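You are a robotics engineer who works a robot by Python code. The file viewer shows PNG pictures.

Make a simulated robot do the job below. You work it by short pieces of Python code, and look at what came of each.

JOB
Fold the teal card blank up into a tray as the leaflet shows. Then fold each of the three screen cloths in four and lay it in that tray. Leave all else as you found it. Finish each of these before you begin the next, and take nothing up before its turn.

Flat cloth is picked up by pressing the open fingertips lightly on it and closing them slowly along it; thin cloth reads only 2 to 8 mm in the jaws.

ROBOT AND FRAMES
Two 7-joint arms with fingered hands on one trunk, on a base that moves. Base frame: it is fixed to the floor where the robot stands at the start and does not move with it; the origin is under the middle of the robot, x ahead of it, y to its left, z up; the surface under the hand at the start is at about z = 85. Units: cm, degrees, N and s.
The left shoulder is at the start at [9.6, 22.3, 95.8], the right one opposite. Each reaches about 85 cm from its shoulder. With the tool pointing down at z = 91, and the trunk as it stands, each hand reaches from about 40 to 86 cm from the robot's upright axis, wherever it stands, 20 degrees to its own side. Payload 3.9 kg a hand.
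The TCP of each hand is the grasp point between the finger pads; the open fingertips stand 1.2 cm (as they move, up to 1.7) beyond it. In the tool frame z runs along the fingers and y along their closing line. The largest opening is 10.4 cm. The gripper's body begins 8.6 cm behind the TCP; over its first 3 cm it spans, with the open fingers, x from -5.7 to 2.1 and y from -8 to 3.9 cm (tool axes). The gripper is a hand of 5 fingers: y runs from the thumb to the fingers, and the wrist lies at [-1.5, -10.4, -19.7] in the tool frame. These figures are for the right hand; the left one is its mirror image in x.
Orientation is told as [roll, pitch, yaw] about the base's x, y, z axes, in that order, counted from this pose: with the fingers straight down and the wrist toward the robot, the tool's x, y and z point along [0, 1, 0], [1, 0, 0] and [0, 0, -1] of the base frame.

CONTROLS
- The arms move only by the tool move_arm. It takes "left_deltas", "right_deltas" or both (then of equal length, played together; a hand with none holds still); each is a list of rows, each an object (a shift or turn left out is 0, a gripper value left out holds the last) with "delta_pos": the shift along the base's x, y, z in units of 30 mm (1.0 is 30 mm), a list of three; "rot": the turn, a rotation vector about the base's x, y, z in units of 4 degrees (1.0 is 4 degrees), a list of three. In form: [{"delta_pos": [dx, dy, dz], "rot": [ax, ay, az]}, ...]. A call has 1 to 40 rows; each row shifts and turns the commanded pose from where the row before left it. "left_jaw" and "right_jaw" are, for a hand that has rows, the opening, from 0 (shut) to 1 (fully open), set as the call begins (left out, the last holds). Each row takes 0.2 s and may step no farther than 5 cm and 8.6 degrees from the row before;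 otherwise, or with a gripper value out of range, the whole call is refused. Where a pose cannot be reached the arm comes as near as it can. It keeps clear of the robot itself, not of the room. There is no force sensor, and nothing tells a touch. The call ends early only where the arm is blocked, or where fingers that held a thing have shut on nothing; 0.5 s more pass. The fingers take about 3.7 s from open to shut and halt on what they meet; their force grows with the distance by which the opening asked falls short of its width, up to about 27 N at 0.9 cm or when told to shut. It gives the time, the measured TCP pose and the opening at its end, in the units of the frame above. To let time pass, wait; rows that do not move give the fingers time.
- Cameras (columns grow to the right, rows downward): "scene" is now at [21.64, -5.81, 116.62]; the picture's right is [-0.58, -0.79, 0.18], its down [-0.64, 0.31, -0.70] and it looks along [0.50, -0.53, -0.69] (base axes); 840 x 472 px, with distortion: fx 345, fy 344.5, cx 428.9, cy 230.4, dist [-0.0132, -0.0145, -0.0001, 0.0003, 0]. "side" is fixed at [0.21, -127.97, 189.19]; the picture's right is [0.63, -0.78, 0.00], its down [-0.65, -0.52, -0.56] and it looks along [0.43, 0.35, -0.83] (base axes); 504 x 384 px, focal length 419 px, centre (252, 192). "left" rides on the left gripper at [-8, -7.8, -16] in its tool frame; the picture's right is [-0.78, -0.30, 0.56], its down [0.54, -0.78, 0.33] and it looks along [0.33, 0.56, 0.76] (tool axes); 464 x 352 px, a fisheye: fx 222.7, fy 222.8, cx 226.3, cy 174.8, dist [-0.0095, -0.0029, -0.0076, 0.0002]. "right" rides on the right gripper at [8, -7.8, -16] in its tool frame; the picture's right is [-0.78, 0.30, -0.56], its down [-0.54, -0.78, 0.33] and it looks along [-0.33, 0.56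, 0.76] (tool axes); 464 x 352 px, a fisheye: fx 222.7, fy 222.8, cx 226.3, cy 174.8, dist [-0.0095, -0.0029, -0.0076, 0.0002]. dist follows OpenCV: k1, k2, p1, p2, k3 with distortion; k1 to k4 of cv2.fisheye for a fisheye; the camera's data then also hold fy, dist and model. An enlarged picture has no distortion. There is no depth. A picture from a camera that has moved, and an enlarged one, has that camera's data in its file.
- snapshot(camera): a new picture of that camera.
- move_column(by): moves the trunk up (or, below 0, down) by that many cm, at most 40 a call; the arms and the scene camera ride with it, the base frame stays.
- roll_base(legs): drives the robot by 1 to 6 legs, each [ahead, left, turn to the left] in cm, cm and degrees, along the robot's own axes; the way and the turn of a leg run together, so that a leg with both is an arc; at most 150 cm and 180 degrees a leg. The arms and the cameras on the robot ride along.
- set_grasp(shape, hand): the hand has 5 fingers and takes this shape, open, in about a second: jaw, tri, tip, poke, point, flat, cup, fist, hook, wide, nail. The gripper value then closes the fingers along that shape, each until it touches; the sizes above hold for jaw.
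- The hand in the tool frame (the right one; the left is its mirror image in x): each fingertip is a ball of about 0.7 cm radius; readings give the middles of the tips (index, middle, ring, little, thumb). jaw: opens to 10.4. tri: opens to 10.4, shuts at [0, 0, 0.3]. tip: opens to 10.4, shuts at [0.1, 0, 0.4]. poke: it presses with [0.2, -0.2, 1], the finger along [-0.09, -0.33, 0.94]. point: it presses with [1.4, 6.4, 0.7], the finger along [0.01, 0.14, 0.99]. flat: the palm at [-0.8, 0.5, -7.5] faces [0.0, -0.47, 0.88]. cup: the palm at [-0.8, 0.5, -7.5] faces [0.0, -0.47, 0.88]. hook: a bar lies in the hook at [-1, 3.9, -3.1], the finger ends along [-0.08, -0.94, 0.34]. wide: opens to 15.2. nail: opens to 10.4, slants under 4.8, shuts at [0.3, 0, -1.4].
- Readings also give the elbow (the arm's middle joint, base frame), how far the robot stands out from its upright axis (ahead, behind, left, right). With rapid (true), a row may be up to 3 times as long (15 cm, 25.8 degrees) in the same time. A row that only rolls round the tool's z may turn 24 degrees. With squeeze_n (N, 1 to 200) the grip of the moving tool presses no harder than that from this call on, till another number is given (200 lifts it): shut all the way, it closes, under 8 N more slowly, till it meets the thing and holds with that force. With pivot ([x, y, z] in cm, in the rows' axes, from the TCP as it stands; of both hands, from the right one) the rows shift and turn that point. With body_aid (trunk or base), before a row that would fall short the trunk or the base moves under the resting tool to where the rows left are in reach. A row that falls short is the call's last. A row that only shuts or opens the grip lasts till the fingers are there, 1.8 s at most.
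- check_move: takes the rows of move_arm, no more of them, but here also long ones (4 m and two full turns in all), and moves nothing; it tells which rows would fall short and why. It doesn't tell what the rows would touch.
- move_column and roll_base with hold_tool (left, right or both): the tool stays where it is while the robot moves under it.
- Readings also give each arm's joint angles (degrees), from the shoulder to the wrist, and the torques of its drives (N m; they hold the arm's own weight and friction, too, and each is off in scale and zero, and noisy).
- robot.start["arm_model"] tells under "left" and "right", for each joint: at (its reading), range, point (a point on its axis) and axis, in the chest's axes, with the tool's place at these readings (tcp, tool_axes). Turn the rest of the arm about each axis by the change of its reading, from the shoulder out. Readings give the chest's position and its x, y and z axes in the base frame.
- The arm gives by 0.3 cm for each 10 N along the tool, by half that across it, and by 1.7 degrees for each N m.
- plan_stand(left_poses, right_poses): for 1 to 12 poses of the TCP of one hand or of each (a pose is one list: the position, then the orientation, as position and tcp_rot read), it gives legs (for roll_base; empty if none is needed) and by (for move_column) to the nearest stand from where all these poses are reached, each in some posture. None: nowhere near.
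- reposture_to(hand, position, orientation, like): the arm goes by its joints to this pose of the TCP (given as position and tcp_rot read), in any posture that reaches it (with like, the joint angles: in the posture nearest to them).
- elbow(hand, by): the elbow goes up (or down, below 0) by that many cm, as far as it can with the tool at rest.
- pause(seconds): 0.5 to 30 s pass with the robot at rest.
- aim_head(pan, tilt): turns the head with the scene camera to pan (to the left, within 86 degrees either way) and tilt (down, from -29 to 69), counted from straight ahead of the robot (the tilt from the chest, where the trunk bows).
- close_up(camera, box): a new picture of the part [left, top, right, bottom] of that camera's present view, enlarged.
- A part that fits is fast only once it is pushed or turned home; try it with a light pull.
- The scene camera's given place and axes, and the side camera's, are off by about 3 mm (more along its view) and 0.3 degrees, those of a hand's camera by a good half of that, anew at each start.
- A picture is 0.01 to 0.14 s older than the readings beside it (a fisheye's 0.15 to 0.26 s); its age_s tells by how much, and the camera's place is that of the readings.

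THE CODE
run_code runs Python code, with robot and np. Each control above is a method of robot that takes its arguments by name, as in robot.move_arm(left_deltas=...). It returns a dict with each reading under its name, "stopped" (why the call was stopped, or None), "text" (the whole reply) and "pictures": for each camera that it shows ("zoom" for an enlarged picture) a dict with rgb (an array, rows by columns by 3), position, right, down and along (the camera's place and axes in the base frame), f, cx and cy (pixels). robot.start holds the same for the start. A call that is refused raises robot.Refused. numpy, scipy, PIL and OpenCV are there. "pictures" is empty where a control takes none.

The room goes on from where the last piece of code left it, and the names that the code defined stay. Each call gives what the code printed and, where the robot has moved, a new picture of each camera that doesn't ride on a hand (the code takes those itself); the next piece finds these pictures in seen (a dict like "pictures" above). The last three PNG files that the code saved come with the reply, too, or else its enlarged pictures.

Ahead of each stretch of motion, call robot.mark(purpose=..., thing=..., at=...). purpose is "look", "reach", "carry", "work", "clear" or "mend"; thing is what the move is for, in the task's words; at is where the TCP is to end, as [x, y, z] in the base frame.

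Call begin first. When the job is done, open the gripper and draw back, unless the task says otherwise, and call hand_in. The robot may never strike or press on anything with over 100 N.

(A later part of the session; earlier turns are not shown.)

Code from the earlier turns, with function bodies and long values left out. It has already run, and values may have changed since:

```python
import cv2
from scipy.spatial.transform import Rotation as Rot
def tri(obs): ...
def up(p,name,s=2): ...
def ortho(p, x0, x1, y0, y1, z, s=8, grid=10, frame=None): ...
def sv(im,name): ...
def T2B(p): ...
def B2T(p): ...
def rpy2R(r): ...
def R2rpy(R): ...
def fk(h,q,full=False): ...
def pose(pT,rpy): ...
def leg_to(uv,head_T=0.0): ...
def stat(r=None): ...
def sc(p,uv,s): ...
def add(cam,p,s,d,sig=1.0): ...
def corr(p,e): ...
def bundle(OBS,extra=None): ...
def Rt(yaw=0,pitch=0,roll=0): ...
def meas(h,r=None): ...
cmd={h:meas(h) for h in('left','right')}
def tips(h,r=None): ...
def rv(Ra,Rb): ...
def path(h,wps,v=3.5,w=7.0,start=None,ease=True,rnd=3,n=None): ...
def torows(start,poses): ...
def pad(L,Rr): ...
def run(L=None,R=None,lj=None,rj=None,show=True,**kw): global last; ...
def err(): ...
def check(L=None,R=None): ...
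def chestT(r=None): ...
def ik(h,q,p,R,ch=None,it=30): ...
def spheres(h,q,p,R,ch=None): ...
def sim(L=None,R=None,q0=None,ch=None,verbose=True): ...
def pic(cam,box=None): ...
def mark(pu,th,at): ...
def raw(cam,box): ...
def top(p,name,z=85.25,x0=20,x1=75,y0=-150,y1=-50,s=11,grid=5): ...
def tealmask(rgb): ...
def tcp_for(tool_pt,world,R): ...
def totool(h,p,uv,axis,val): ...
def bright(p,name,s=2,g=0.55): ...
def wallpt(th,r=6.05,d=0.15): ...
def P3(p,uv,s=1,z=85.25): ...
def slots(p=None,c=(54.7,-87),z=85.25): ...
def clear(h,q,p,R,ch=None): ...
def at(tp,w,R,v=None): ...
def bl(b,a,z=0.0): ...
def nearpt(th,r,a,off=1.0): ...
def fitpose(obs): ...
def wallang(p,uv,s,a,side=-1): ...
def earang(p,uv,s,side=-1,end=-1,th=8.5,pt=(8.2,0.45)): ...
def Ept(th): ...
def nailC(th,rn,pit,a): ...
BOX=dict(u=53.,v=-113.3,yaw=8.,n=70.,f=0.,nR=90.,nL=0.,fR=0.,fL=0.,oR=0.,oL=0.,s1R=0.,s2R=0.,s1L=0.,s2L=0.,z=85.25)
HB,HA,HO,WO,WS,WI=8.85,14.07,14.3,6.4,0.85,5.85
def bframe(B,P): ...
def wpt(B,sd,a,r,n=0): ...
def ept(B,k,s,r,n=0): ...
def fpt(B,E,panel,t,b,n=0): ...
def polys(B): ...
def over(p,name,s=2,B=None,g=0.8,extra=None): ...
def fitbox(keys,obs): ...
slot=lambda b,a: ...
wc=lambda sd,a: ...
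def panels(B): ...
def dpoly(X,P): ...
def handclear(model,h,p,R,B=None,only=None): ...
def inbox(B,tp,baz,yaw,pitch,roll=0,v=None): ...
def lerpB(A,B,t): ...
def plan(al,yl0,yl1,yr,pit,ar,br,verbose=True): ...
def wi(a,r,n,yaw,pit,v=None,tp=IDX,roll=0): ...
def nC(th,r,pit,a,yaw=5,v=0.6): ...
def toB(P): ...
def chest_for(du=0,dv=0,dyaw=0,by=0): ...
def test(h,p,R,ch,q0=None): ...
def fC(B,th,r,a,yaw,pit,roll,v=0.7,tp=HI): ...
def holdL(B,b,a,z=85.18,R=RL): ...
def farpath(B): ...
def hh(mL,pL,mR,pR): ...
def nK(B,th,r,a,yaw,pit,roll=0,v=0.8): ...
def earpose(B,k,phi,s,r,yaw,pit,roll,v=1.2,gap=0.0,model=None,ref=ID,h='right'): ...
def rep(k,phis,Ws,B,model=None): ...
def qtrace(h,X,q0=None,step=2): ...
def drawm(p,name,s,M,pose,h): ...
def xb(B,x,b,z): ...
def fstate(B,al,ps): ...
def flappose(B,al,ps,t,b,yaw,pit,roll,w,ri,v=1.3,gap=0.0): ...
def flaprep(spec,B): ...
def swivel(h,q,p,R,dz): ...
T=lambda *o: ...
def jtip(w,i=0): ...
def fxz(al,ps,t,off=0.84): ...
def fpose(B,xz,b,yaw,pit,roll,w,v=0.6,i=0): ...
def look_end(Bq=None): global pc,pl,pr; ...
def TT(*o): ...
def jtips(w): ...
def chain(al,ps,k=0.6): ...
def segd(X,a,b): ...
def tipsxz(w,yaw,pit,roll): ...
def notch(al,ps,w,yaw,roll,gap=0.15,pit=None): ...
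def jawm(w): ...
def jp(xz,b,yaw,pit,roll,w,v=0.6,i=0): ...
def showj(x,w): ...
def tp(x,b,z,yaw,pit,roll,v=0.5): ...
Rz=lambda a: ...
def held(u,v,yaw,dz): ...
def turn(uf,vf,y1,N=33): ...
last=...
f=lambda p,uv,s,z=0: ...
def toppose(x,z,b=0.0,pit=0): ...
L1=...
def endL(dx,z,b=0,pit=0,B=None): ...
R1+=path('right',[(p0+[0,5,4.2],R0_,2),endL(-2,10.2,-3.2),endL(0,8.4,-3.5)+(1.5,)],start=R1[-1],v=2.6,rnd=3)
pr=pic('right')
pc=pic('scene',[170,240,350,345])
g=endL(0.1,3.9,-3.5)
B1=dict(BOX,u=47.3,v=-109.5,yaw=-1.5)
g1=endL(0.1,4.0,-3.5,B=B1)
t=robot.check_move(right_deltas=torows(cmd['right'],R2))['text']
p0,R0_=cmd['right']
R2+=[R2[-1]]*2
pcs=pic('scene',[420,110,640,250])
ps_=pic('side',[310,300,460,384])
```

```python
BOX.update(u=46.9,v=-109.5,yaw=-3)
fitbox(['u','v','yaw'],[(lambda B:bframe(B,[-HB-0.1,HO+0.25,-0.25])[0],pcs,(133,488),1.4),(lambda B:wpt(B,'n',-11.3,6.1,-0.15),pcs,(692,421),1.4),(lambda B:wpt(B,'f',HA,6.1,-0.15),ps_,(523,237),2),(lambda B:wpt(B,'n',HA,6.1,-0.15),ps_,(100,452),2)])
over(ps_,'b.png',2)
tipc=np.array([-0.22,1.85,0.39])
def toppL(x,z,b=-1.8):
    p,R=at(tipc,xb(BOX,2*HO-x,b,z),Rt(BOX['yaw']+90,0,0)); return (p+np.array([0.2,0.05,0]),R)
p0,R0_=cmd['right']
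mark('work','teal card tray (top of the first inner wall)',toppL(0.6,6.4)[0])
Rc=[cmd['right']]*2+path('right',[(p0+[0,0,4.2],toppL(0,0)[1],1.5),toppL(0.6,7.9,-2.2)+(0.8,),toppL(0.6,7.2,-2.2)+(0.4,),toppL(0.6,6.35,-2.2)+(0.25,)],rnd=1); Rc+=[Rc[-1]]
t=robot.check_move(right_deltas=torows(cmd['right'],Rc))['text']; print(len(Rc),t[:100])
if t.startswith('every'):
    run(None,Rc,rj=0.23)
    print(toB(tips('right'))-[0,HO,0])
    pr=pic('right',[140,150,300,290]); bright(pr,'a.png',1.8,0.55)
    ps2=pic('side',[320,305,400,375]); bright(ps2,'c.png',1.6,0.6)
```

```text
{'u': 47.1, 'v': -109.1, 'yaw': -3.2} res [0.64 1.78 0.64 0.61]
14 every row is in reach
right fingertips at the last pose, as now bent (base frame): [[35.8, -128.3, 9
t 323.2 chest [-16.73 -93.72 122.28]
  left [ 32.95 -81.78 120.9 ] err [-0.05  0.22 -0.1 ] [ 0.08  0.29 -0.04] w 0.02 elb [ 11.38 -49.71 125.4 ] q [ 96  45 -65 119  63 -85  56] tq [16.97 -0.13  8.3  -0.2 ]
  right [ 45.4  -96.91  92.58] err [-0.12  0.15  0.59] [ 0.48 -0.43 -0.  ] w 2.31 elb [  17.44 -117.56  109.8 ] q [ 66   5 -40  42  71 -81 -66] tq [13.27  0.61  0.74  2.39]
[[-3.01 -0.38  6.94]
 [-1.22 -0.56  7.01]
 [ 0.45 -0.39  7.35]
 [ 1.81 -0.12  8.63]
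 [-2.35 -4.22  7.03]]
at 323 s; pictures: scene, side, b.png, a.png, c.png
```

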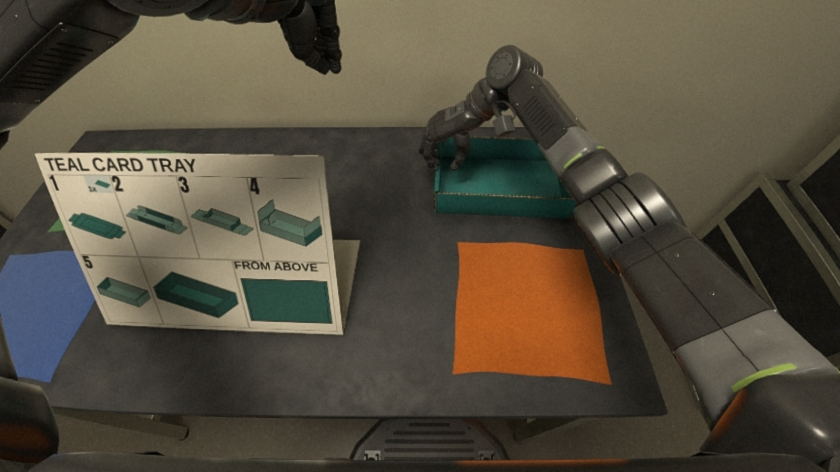

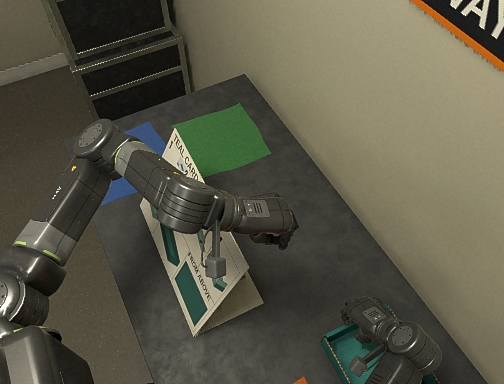

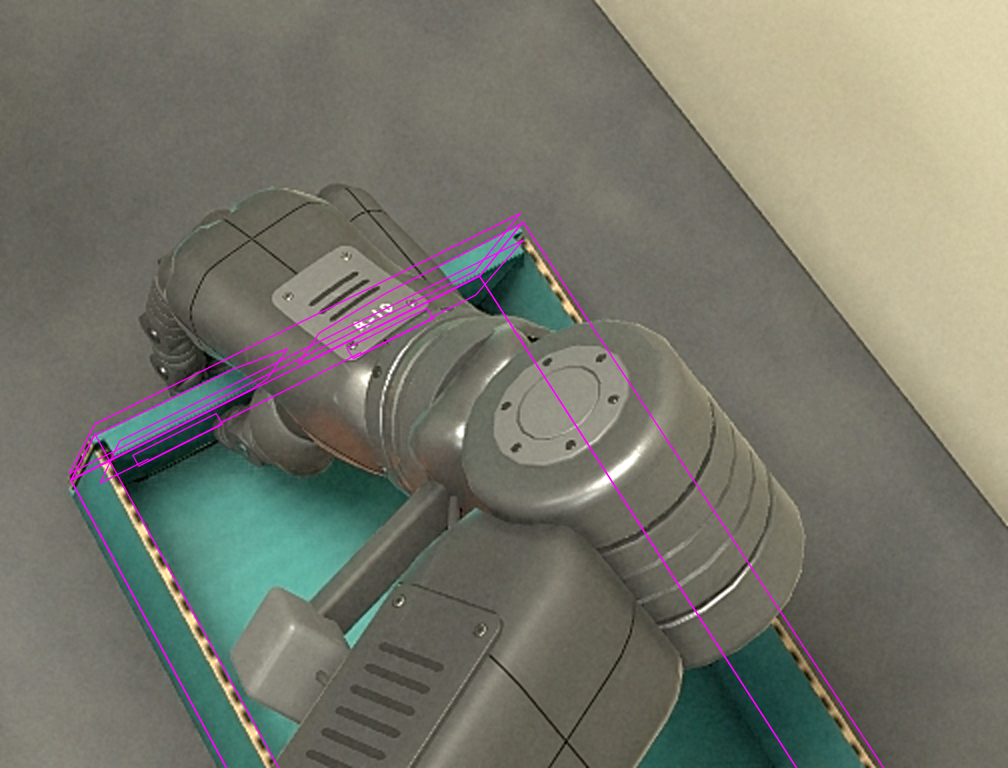

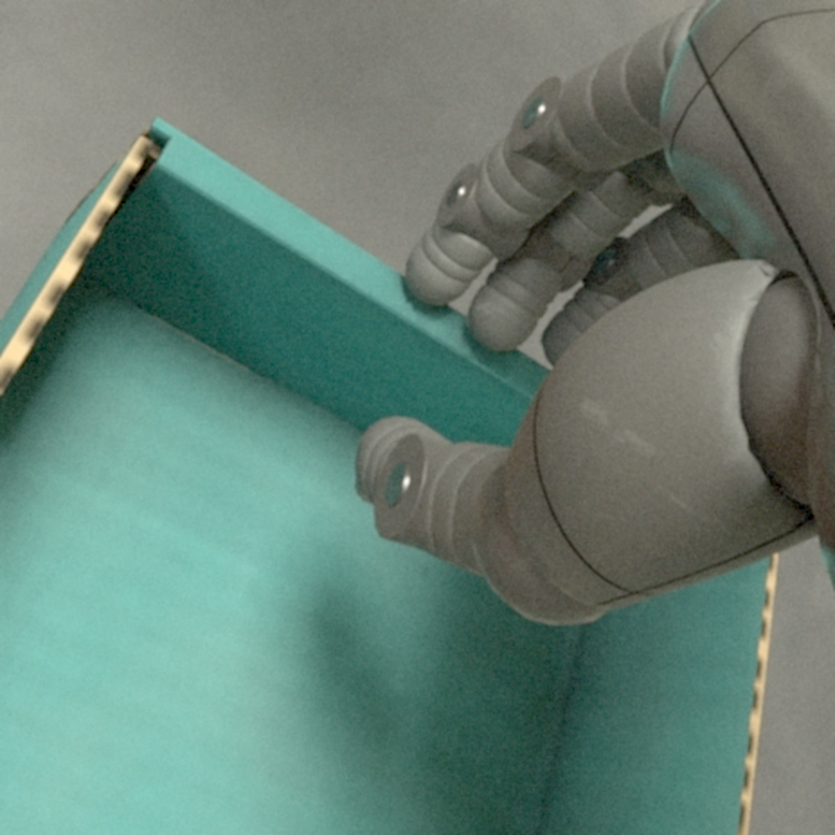

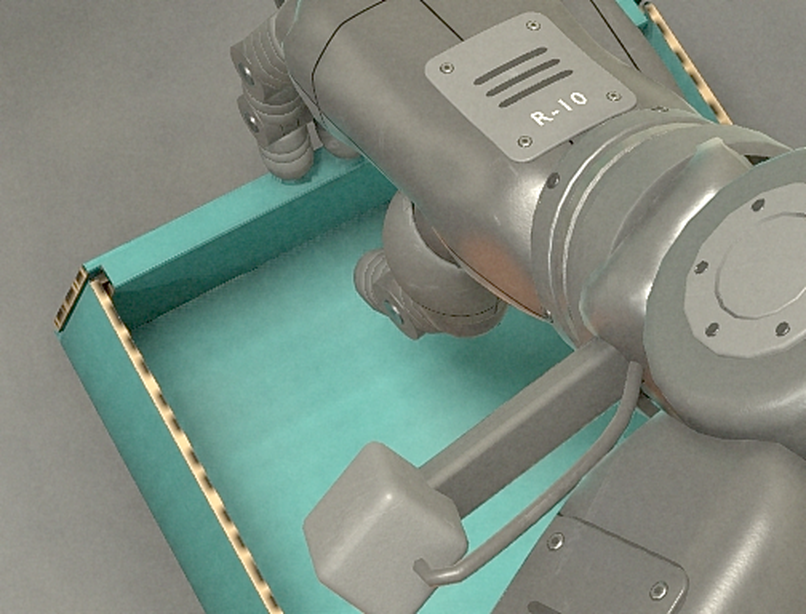

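```python
BOX.update(u=46.9,v=-109.5,yaw=-3.2)
def cmask(p,col):
    a=np.asarray(p['rgb']).astype(float); r,g,b=a[...,0],a[...,1],a[...,2]
    if col=='o': return (r>1.45*g)&(r>2.0*b)&(r>45)
    if col=='b': return (b>1.25*r)&(b>1.1*g)&(b>30)
    if col=='g': return (g>1.3*r)&(g>1.35*b)&(g>25)
def outline(p,col,z=85.1):
    m=cmask(p,col).astype(np.uint8); m=cv2.morphologyEx(m,cv2.MORPH_OPEN,np.ones((3,3),np.uint8))
    c=max(cv2.findContours(m,cv2.RETR_EXTERNAL,cv2.CHAIN_APPROX_NONE)[0],key=cv2.contourArea)[:,0].astype(float)
    return np.array([P3(p,uv,1,z) for uv in c[::2]])[:,:2]
def corners(O):
    return {n:np.round(O[np.argmax(O@np.array(d))],1) for n,d in (('NL',(-1,1)),('NR',(-1,-1)),('FL',(1,1)),('FR',(1,-1)))}
po=pic('scene',[430,230,640,400]); O=outline(po,'o'); CO=corners(O); print(CO)
top(po,'a.png',85.1,-2,38,-131,-91,24)
qL=np.array(last['left_joint angles']); qR=np.array(last['right_joint angles'])
for ur in (-24,-28,-32):
  for by in (0,-8):
    ch=chest_for(ur+14.2,-111+93.75,0,by); print('u',ur,'by',by,'chest',ch[0])
    sh=np.array([ur+14.2,-111+93.75,by])
    for h,q,pts in (('left',qL,[((8,-100,86),Rt(-18)),((29,-101.5,87),Rt(-18))]),('right',qR,[((6.5,-120,86),Rt(18)),((28,-121.5,87),Rt(18)),((24,-121,86),Rt(88)),((24,-101,87),Rt(88)),((46,-108,87),Rt(87))])):
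        cur=(cmd[h][0]+sh,cmd[h][1]); q=q.copy(); out=[]
        for p_,R_ in pts:
            for pp,RR in path(h,[(np.array(p_,float),R_)],start=cur,rnd=1): q,e,er=ik(h,q,pp,RR,ch)
            cur=(np.array(p_,float),R_); out.append((np.round(q).astype(int).tolist(),round(e,1),clear(h,q,cur[0],R_,ch)[0]))
        print('  ',h,out)
```

```text
{'NL': array([  6.1, -97.4]), 'NR': array([   4.4, -122.3]), 'FL': array([ 31.3, -99.4]), 'FR': array([  29.4, -124.1])}
u -24 by 0 chest [ -26.53 -110.97  122.28]
   left [([56, 48, -94, 135, 17, -76, 77], np.float64(0.0), np.float64(16.7)), ([69, 34, -88, 95, 42, -56, 55], np.float64(0.0), np.float64(8.8))]
   right [([6, 29, -42, 137, 5, -88, 35], np.float64(0.0), np.float64(39.1)), ([33, 20, -35, 98, 24, -77, 20], np.float64(0.0), np.float64(33.9)), ([44, 26, -42, 81, 75, -79, -56], np.float64(0.0), np.float64(38.6)), ([51, 1, -51, 67, 63, -73, -43], np.float64(0.0), np.float64(18.6)), ([74, -11, -46, 6, 78, -63, -84], np.float64(7.8), np.float64(30.5))]
u -24 by -8 chest [ -23.66 -110.96  114.1 ]
   left [([70, 49, -87, 142, 30, -89, 79], np.float64(4.4), np.float64(14.6)), ([80, 38, -82, 107, 48, -68, 55], np.float64(0.0), np.float64(6.6))]
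   right [([24, 27, -44, 142, 13, -109, 42], np.float64(4.4), np.float64(39.1)), ([44, 22, -34, 110, 28, -92, 25], np.float64(0.0), np.float64(33.9)), ([51, 28, -35, 95, 76, -90, -44], np.float64(0.0), np.float64(38.6)), ([60, 3, -48, 82, 63, -84, -31], np.float64(0.0), np.float64(18.6)), ([84, -8, -41, 15, 72, -75, -73], np.float64(4.8), np.float64(30.5))]
u -28 by 0 chest [ -30.53 -110.97  122.28]
   left [([58, 47, -91, 129, 22, -71, 73], np.float64(0.0), np.float64(16.7)), ([70, 30, -87, 84, 46, -53, 48], np.float64(0.0), np.float64(10.0))]
   right [([12, 28, -41, 131, 10, -86, 34], np.float64(0.0), np.float64(39.1)), ([39, 18, -36, 88, 25, -73, 17], np.float64(0.0), np.float64(33.9)), ([49, 21, -41, 68, 75, -80, -62], np.float64(0.0), np.float64(38.6)), ([56, -3, -49, 53, 66, -72, -51], np.float64(0.0), np.float64(18.6)), ([70, -8, -47, 15, 74, -66, -78], np.float64(12.6), np.float64(30.5))]
u -28 by -8 chest [ -27.66 -110.96  114.1 ]
   left [([72, 49, -85, 141, 34, -83, 74], np.float64(0.0), np.float64(16.7)), ([80, 35, -81, 97, 50, -66, 49], np.float64(0.0), np.float64(8.0))]
   right [([28, 27, -41, 142, 18, -106, 39], np.float64(0.6), np.float64(39.1)), ([49, 20, -34, 101, 29, -88, 22], np.float64(0.0), np.float64(33.9)), ([56, 24, -36, 84, 76, -90, -50], np.float64(0.0), np.float64(38.6)), ([64, 0, -47, 70, 65, -82, -38], np.float64(0.0), np.float64(18.6)), ([83, -8, -43, 15, 71, -73, -74], np.float64(8.2), np.float64(30.5))]
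u -32 by 0 chest [ -34.53 -110.97  122.28]
   left [([60, 46, -89, 122, 27, -67, 68], np.float64(0.0), np.float64(16.7)), ([71, 25, -86, 73, 51, -50, 40], np.float64(0.0), np.float64(11.0))]
   right [([17, 26, -40, 124, 14, -85, 31], np.float64(0.0), np.float64(39.1)), ([44, 15, -36, 76, 27, -69, 13], np.float64(0.0), np.float64(33.9)), ([55, 15, -40, 53, 75, -81, -70], np.float64(0.0), np.float64(38.6)), ([64, -10, -45, 31, 68, -70, -64], np.float64(0.0), np.float64(18.6)), ([70, -8, -48, 15, 73, -64, -78], np.float64(16.3), np.float64(30.5))]
u -32 by -8 chest [ -31.66 -110.96  114.1 ]
   left [([73, 48, -83, 134, 37, -79, 69], np.float64(0.0), np.float64(16.7)), ([81, 31, -80, 87, 53, -63, 42], np.float64(0.0), np.float64(9.2))]
   right [([32, 26, -39, 136, 21, -102, 37], np.float64(0.0), np.float64(39.1)), ([53, 18, -35, 90, 30, -84, 18], np.float64(0.0), np.float64(33.9)), ([61, 20, -37, 71, 75, -90, -56], np.float64(0.0), np.float64(38.6)), ([69, -4, -45, 56, 66, -80, -46], np.float64(0.0), np.float64(18.6)), ([87, -12, -42, 4, 72, -70, -80], np.float64(11.9), np.float64(30.5))]
at 323 s; pictures: a.png
```

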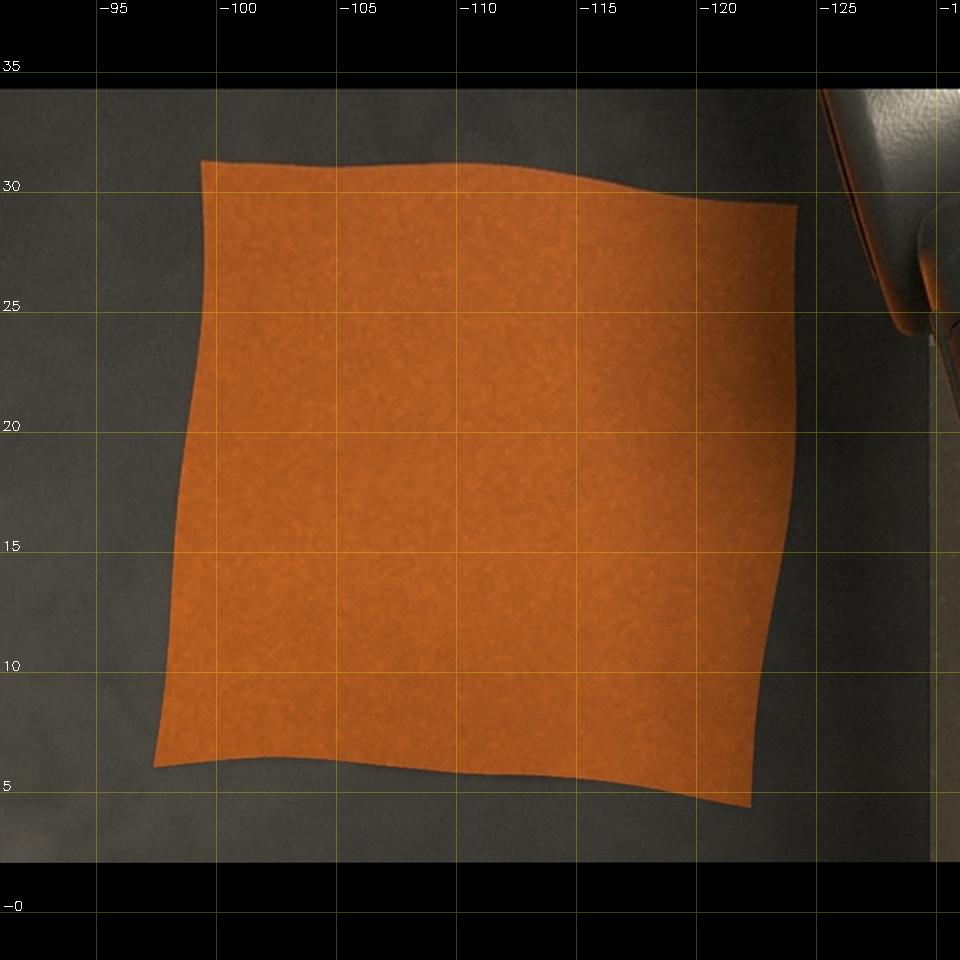

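```python
p0,R0_=cmd['right']
ST=(-27.0,-110.5); sh=np.array([ST[0]+14.2,ST[1]+93.75,0])
tgt=np.array([8.5,-120.5,99.])-sh
R1=path('right',[(p0+[-0.3,0,4.5],R0_,2),(np.array([36,-99.5,100.5]),Rt(62)),(tgt,Rt(14))],v=3.2,w=7,rnd=3)
sim(None,R1)
t=robot.check_move(right_deltas=torows(cmd['right'],R1))['text']; print(len(R1),t[:100])
if t.startswith('every'):
    mark('reach','orange screen cloth',[7,-120,86])
    run(None,R1,rj=0.45,show=False)
    pc=pic('scene',[425,125,590,225]); bright(pc,'a.png',1.5,0.6)
    ps2=pic('side',[315,305,445,384]); bright(ps2,'b.png',2,0.6)
    last=robot.roll_base(legs=[leg_to(ST,0)]); stat()
    for h in ('left','right'): cmd[h]=meas(h)
```

```text
15 rows {'right -ikerr': (-0.0, 14, ''), 'right elbowbend': (40.1, 0, ''), 'right limit': (4.5, 14, 6), 'right leaflet': (18.5, 7, 'palm'), 'right wall': (17.1, 0, 'wrist'), 'right table': (8.5, 14, 'upper'), 'arms': (17.1, 10, ('cam', 'cam'))}
   right end q [  36   28  -40  139   28 -111   46] elbow [   5.43 -129.95   99.01]
15 every row is in reach
right fingertips at the last pose, as now bent (base frame): [[13.0, -125.8, 9
t 328.8 stopped None base [ -26.43 -110.14] -0.2 chest [ -29.48 -110.18  122.24]
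  left [ 20.33 -98.55 120.94] [  0.   -15.   -15.34] w 0.05 jaw elbow [ -1.   -66.07 125.3 ] q [ 95.9  44.8 -65.4 119.4  62.9 -85.   56.5]
  right [   8.28 -120.45   99.09] [ 0.   -0.1  13.56] w 4.62 jaw elbow [  -6.43 -148.04  100.7 ] q [  39.6   30.7  -44.2  139.7   30.7 -109.2   50.9]
at 329 s; pictures: scene, side, a.png, b.png
```

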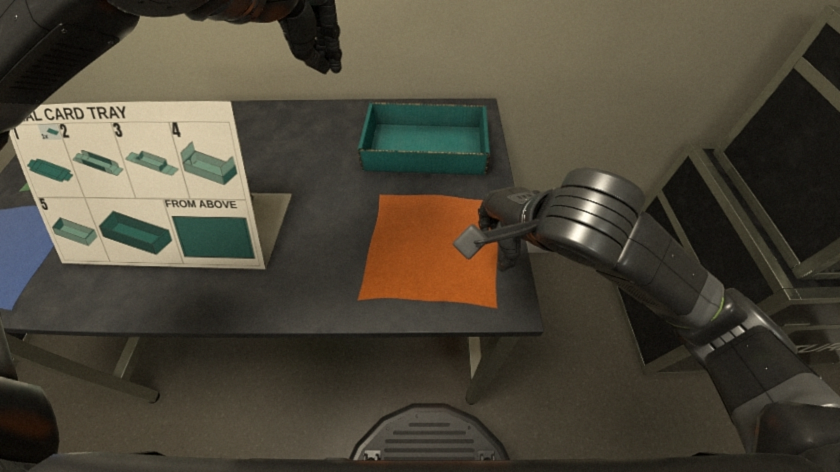

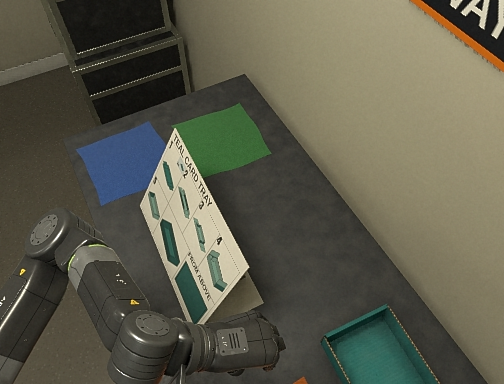

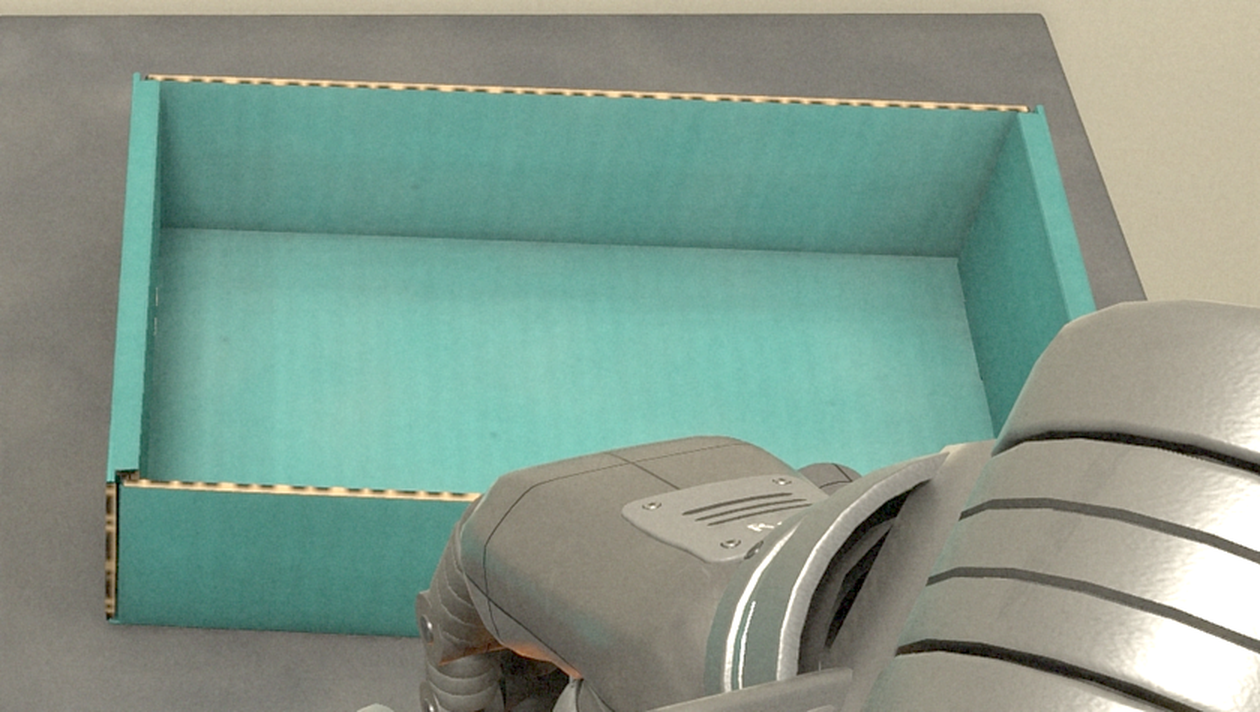

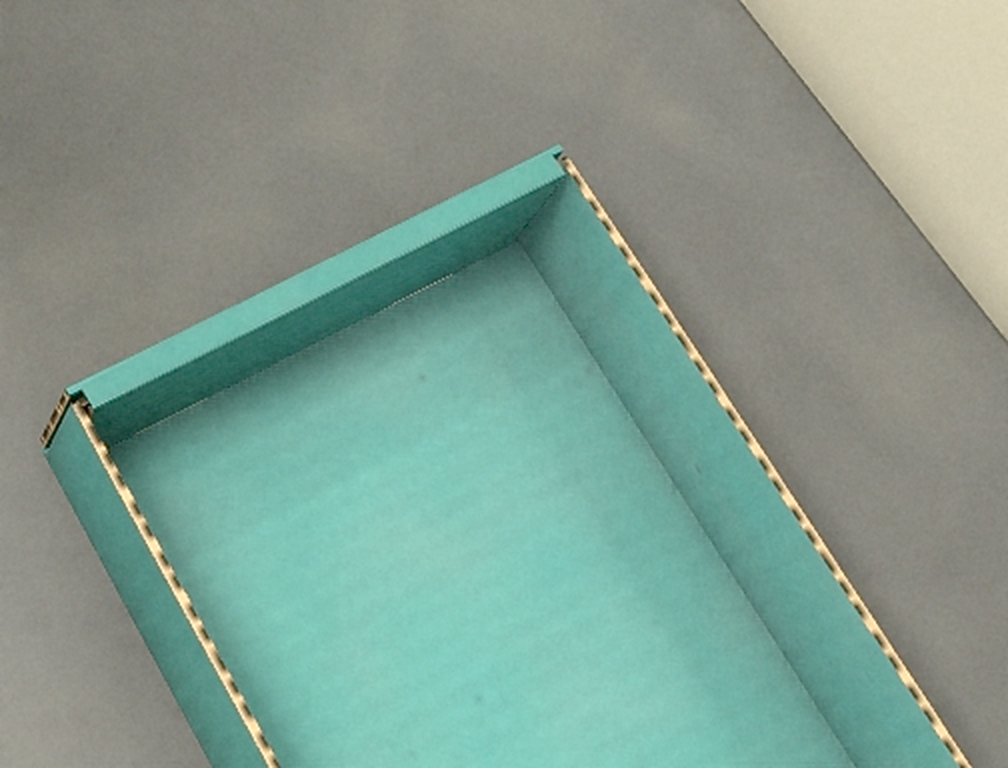

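```python
pa=pic('scene',[355,115,400,165]); bright(pa,'a.png',1.4,0.6)
pb=pic('side',[330,320,395,370]); bright(pb,'b.png',1.8,0.6)
pc=pic('scene',[462,112,502,162]); bright(pc,'c.png',1.4,0.6)
```

```text
at 329 s; pictures: a.png, b.png, c.png
```

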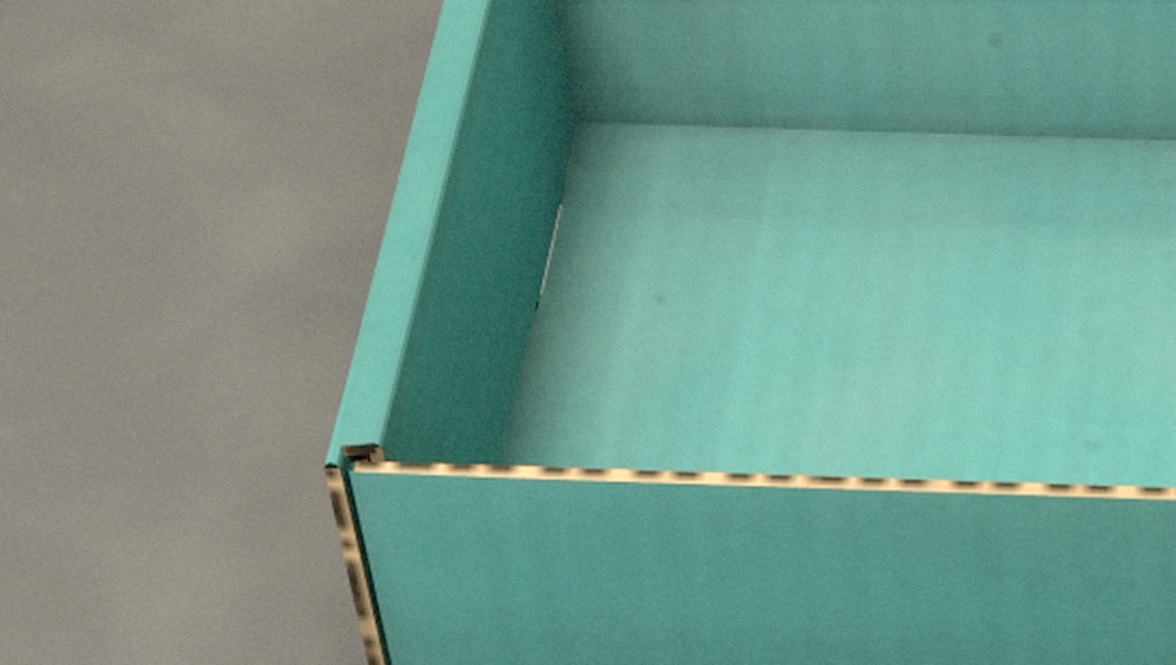

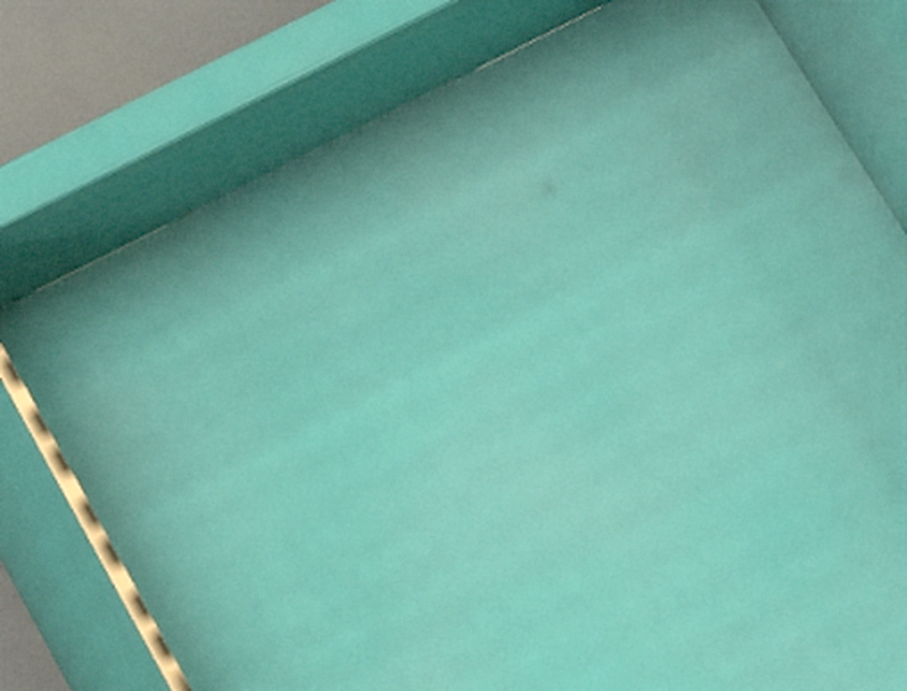

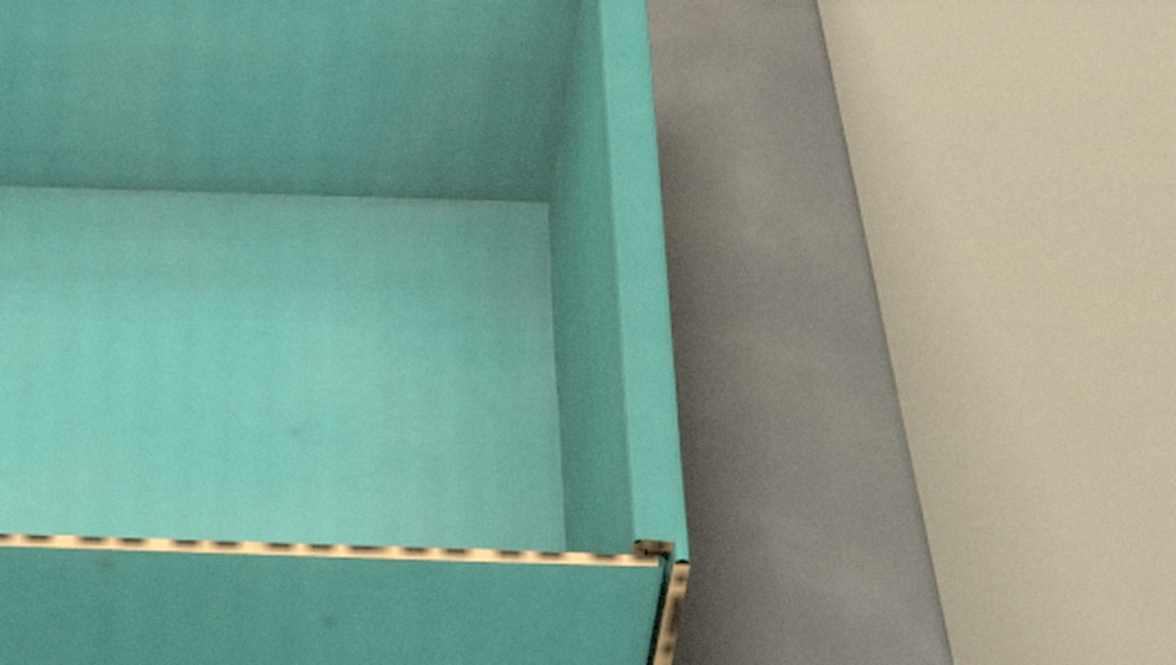

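```python
pcs=pic('scene',[345,90,505,185])
print(P3(pa,(378,444),1.4,85.25+6.38),P3(pa,(344,447),1.4,85.25+6.33),P3(pc,(635,541),1.4,85.25+6.3))
BL=P3(pa,(378,444),1.4,85.25+6.38); BR=P3(pc,(635,541),1.4,85.25+6.3)
yw=np.degrees(np.arctan2(-(BL-BR)[0],(BL-BR)[1])); c=0.5*(BL+BR)+Rot.from_euler('z',yw,degrees=True).apply([8.45,0,0]); print(yw,c,np.linalg.norm(BL-BR))
BOX.update(u=float(c[0]),v=float(c[1]),yaw=float(yw)); over(pcs,'a.png',1.4)
aB=np.linalg.norm(BL-BR)/2
LIt=np.array([-0.6,0.72,0.38])
def pressL(z,b=-2.5): return at(LIt,bframe(BOX,[b,aB+0.22,z])[0]+[0.1,0,0],Rt(8,3))
L1=path('left',[(np.array([36,-97.,108]),Rt(-2,8)),pressL(9.5)+(3,),pressL(7.9)+(1.2,)],v=3.4,rnd=2)
sim(L1+[pressL(6.2)],None); t=robot.check_move(left_deltas=torows(cmd['left'],L1+[pressL(6.2)]))['text']; print(len(L1),t[:100])
if t.startswith('every'):
    mark('work','teal card tray (top of the first inner wall)',pressL(6.2)[0])
    run(L1,None)
    print(last['left_fingertips']); print(toB(tips('left')),aB)
    pl=pic('left',[170,130,320,270]); bright(pl,'b.png',1.8,0.6)
    ps2=pic('side',[320,305,400,375]); bright(ps2,'c.png',1.6,0.6)
```

```text
[ 39.17 -95.56  91.63] [ 39.16 -94.98  91.58] [  37.63 -122.76   91.55]
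-3.232426881874709 [  46.84 -109.64   91.59] 27.248003998430452
15 rows {'left -ikerr': (-0.0, 14, ''), 'left elbowbend': (44.2, 14, ''), 'left limit': (26.6, 0, 4), 'left leaflet': (6.7, 14, 'fore'), 'left wall': (22.3, 14, 'palm'), 'left table': (13.6, 14, 'palm'), 'arms': (17.4, 1, ('cam', 'cam'))}
   left end q [ 76  14 -79  44  46 -55  49] elbow [  5.86 -81.92 114.31]
14 every row is in reach
left fingertips at the last pose, as now bent (base frame): [[36.0, -127.8, 91
t 332.0 chest [ -29.29 -110.1   122.25]
  left [ 44.5  -95.08  93.41] err [ 0.09  0.1  -0.08] [ 0.    0.   -0.04] w 0.05 elb [  5.91 -81.28 115.1 ] q [ 77  15 -79  47  46 -57  49] tq [25.23 -0.05  6.6   3.  ]
  right [   8.36 -120.37   99.08] err [ 0.08  0.08 -0.01] [-0.02  0.1  -0.  ] w 4.62 elb [  -6.43 -148.04  100.7 ] q [  40   31  -44  140   31 -109   51] tq [10.49  1.43  3.76  2.34]
[[-0.65, 0.12, 0.34], [1.07, 0.5, 0.54], [2.75, 0.35, 0.01], [4.29, 0.63, -1.22], [0.55, -0.49, 0.01]]
[[-2.89 13.79  7.83]
 [-2.85 15.56  7.65]
 [-3.35 17.17  8.17]
 [-3.43 18.72  9.41]
 [-3.74 14.85  8.12]] 13.624001999215226
at 332 s; pictures: scene, side, a.png, b.png, c.png
```

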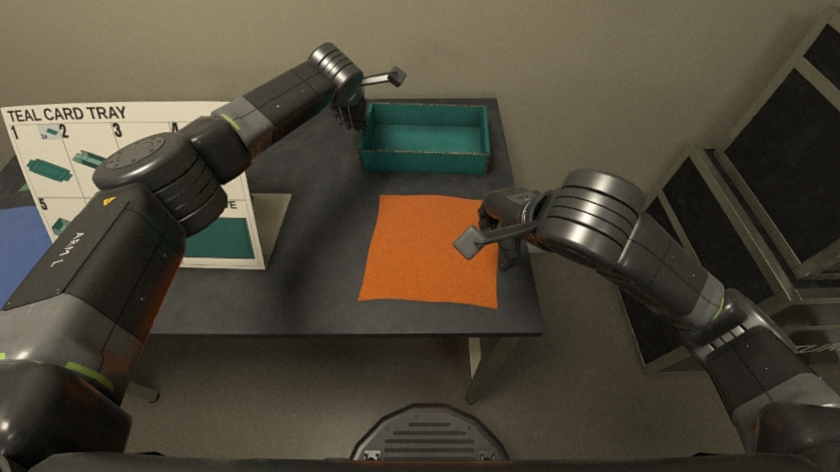

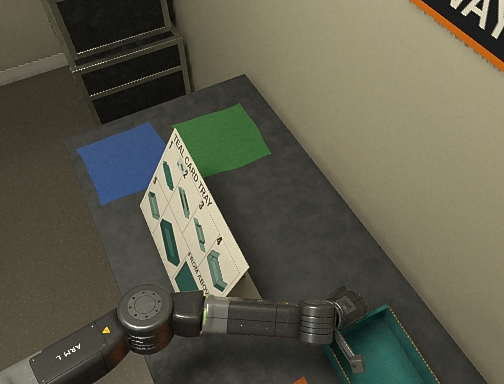

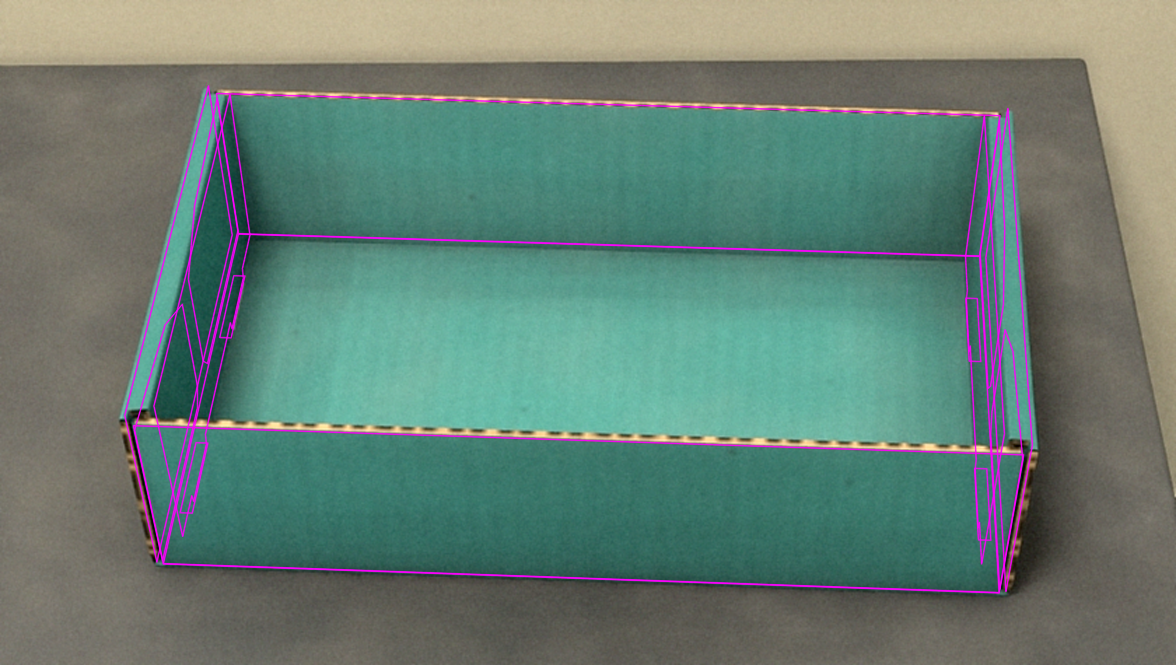

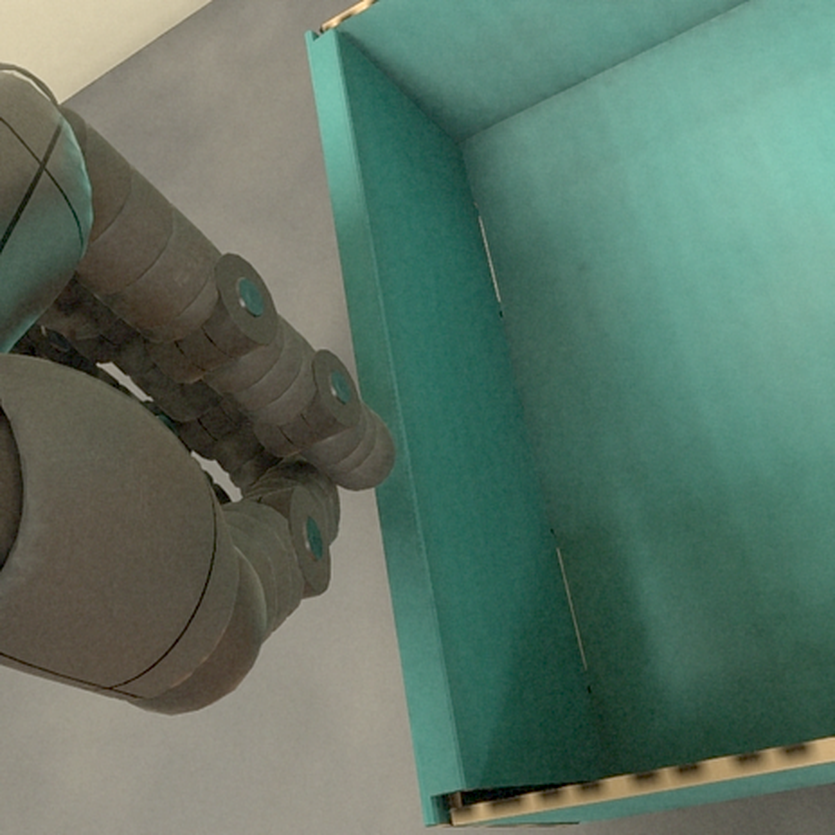

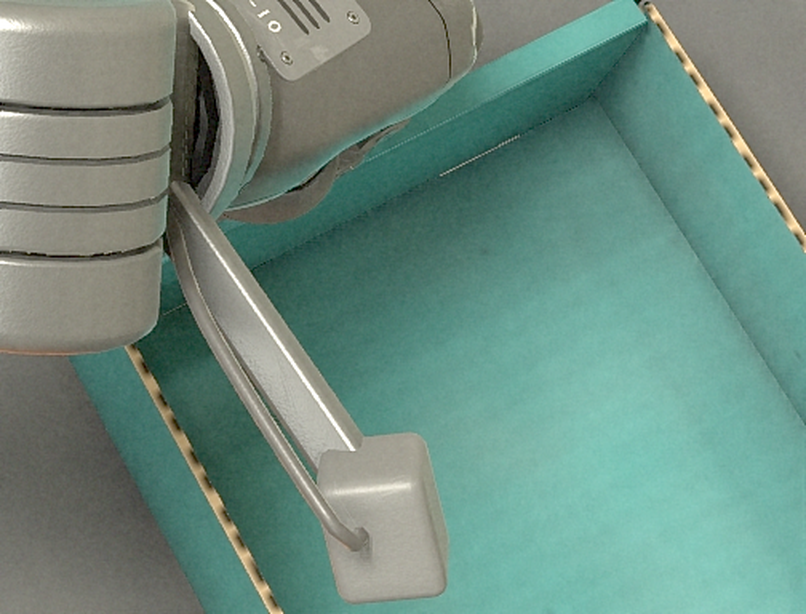

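```python
e1=toB(P3(pl,(412,500),1.8,85.25+6.38))[0]; e2=toB(P3(pl,(376,500),1.8,85.25+6.3))[0]; print(e1,e2)
da=(e1[1]+0.2)-toB(tips('left'))[0][1]; print(da)
p0,R0_=cmd['left']; dv=Rz(BOX['yaw'])@np.array([0,np.clip(da,-0.3,0.3),0])
run(path('left',[(p0+dv+[0,0,-0.7],R0_,0.4),(p0+dv+[0,0,-1.75],R0_,0.27)],rnd=1)+[(p0+dv+[0,0,-1.75],R0_)],None)
print(toB(tips('left')))
pl=pic('left',[170,130,320,270]); bright(pl,'b.png',1.8,0.6)
```

```text
[-3.49 13.73  6.38] [-3.24 14.52  6.3 ]
0.13696759442987272
t 333.7 chest [ -29.5  -110.17  122.26]
  left [ 44.69 -95.1   92.63] err [ 0.28 -0.06  0.89] [-0.3  -0.75 -0.06] w 0.0 elb [  5.89 -81.51 114.6 ] q [ 76  15 -79  45  46 -55  49] tq [12.67  0.77  1.47  2.24]
  right [   8.27 -120.43   99.07] err [-0.01  0.02 -0.02] [-0.02  0.1  -0.  ] w 4.62 elb [  -6.43 -148.04  100.7 ] q [  40   31  -44  140   31 -109   51] tq [10.56  1.93  3.71  2.66]
[[-2.94 13.82  7.13]
 [-2.64 15.54  6.87]
 [-3.15 17.15  7.37]
 [-3.25 18.71  8.61]
 [-3.54 14.83  7.33]]
at 334 s; pictures: scene, side, b.png
```

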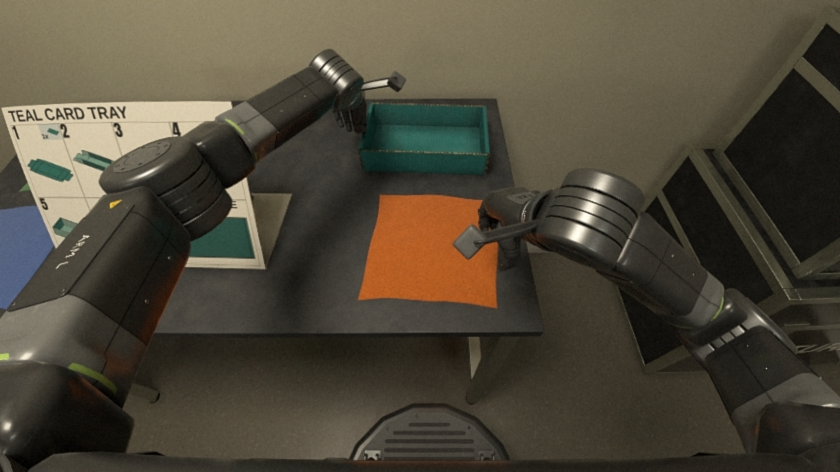

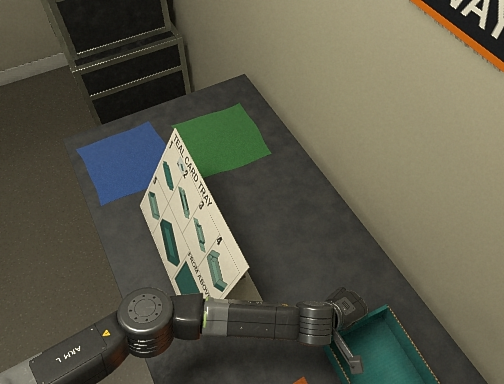

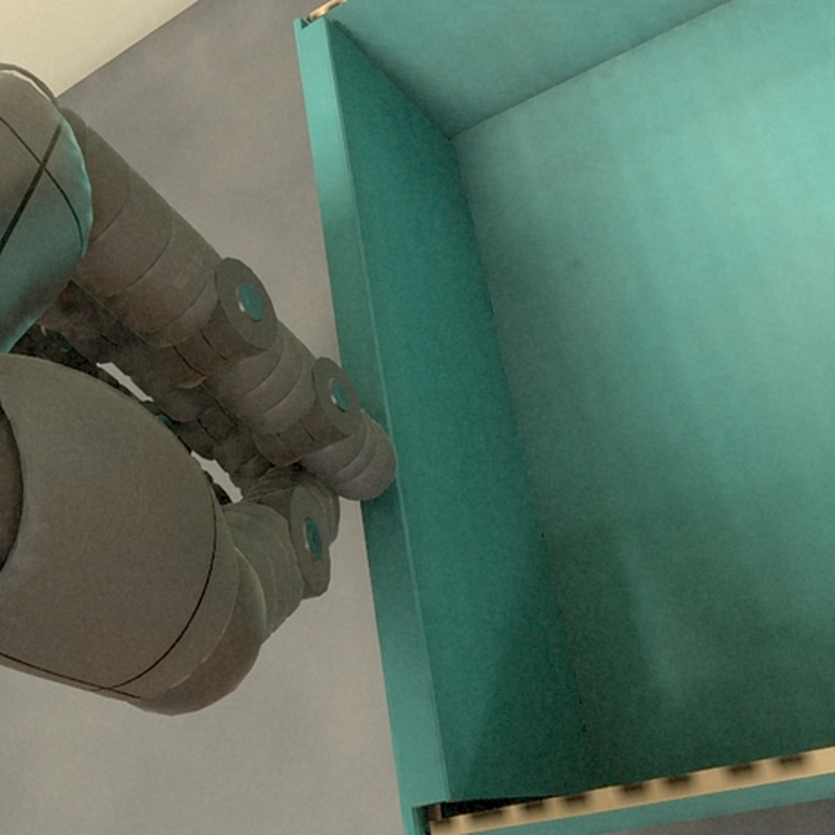

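```python
p0,R0_=cmd['left']
mark('clear','teal card tray',p0+[-2,0,4.5])
run(path('left',[(p0+[0,0,1.6],R0_,0.8),(p0+[-2,0,4.5],R0_,1.8)],rnd=1),None,lj=0.2)
pl=pic('left',[170,130,320,270]); bright(pl,'b.png',1.8,0.6)
pa=pic('scene',[355,115,400,165]); bright(pa,'a.png',1.4,0.6)
plf=pic('left'); bright(plf,'c.png',2,0.7)
```

```text
t 334.9 chest [ -29.29 -110.1   122.25]
  left [ 42.47 -94.94  96.13] err [ 0.06  0.1  -0.11] [ 0.01 -0.1  -0.04] w 2.26 elb [  5.33 -78.38 115.8 ] q [ 78  20 -78  58  45 -63  52] tq [25.23  0.81  7.84  3.28]
  right [   8.38 -120.38   99.06] err [ 0.1   0.07 -0.03] [-0.02  0.1  -0.  ] w 4.62 elb [  -6.43 -148.04  100.7 ] q [  40   31  -44  140   31 -109   51] tq [10.41  1.84  3.69  2.38]
at 335 s; pictures: scene, side, b.png, a.png, c.png
```

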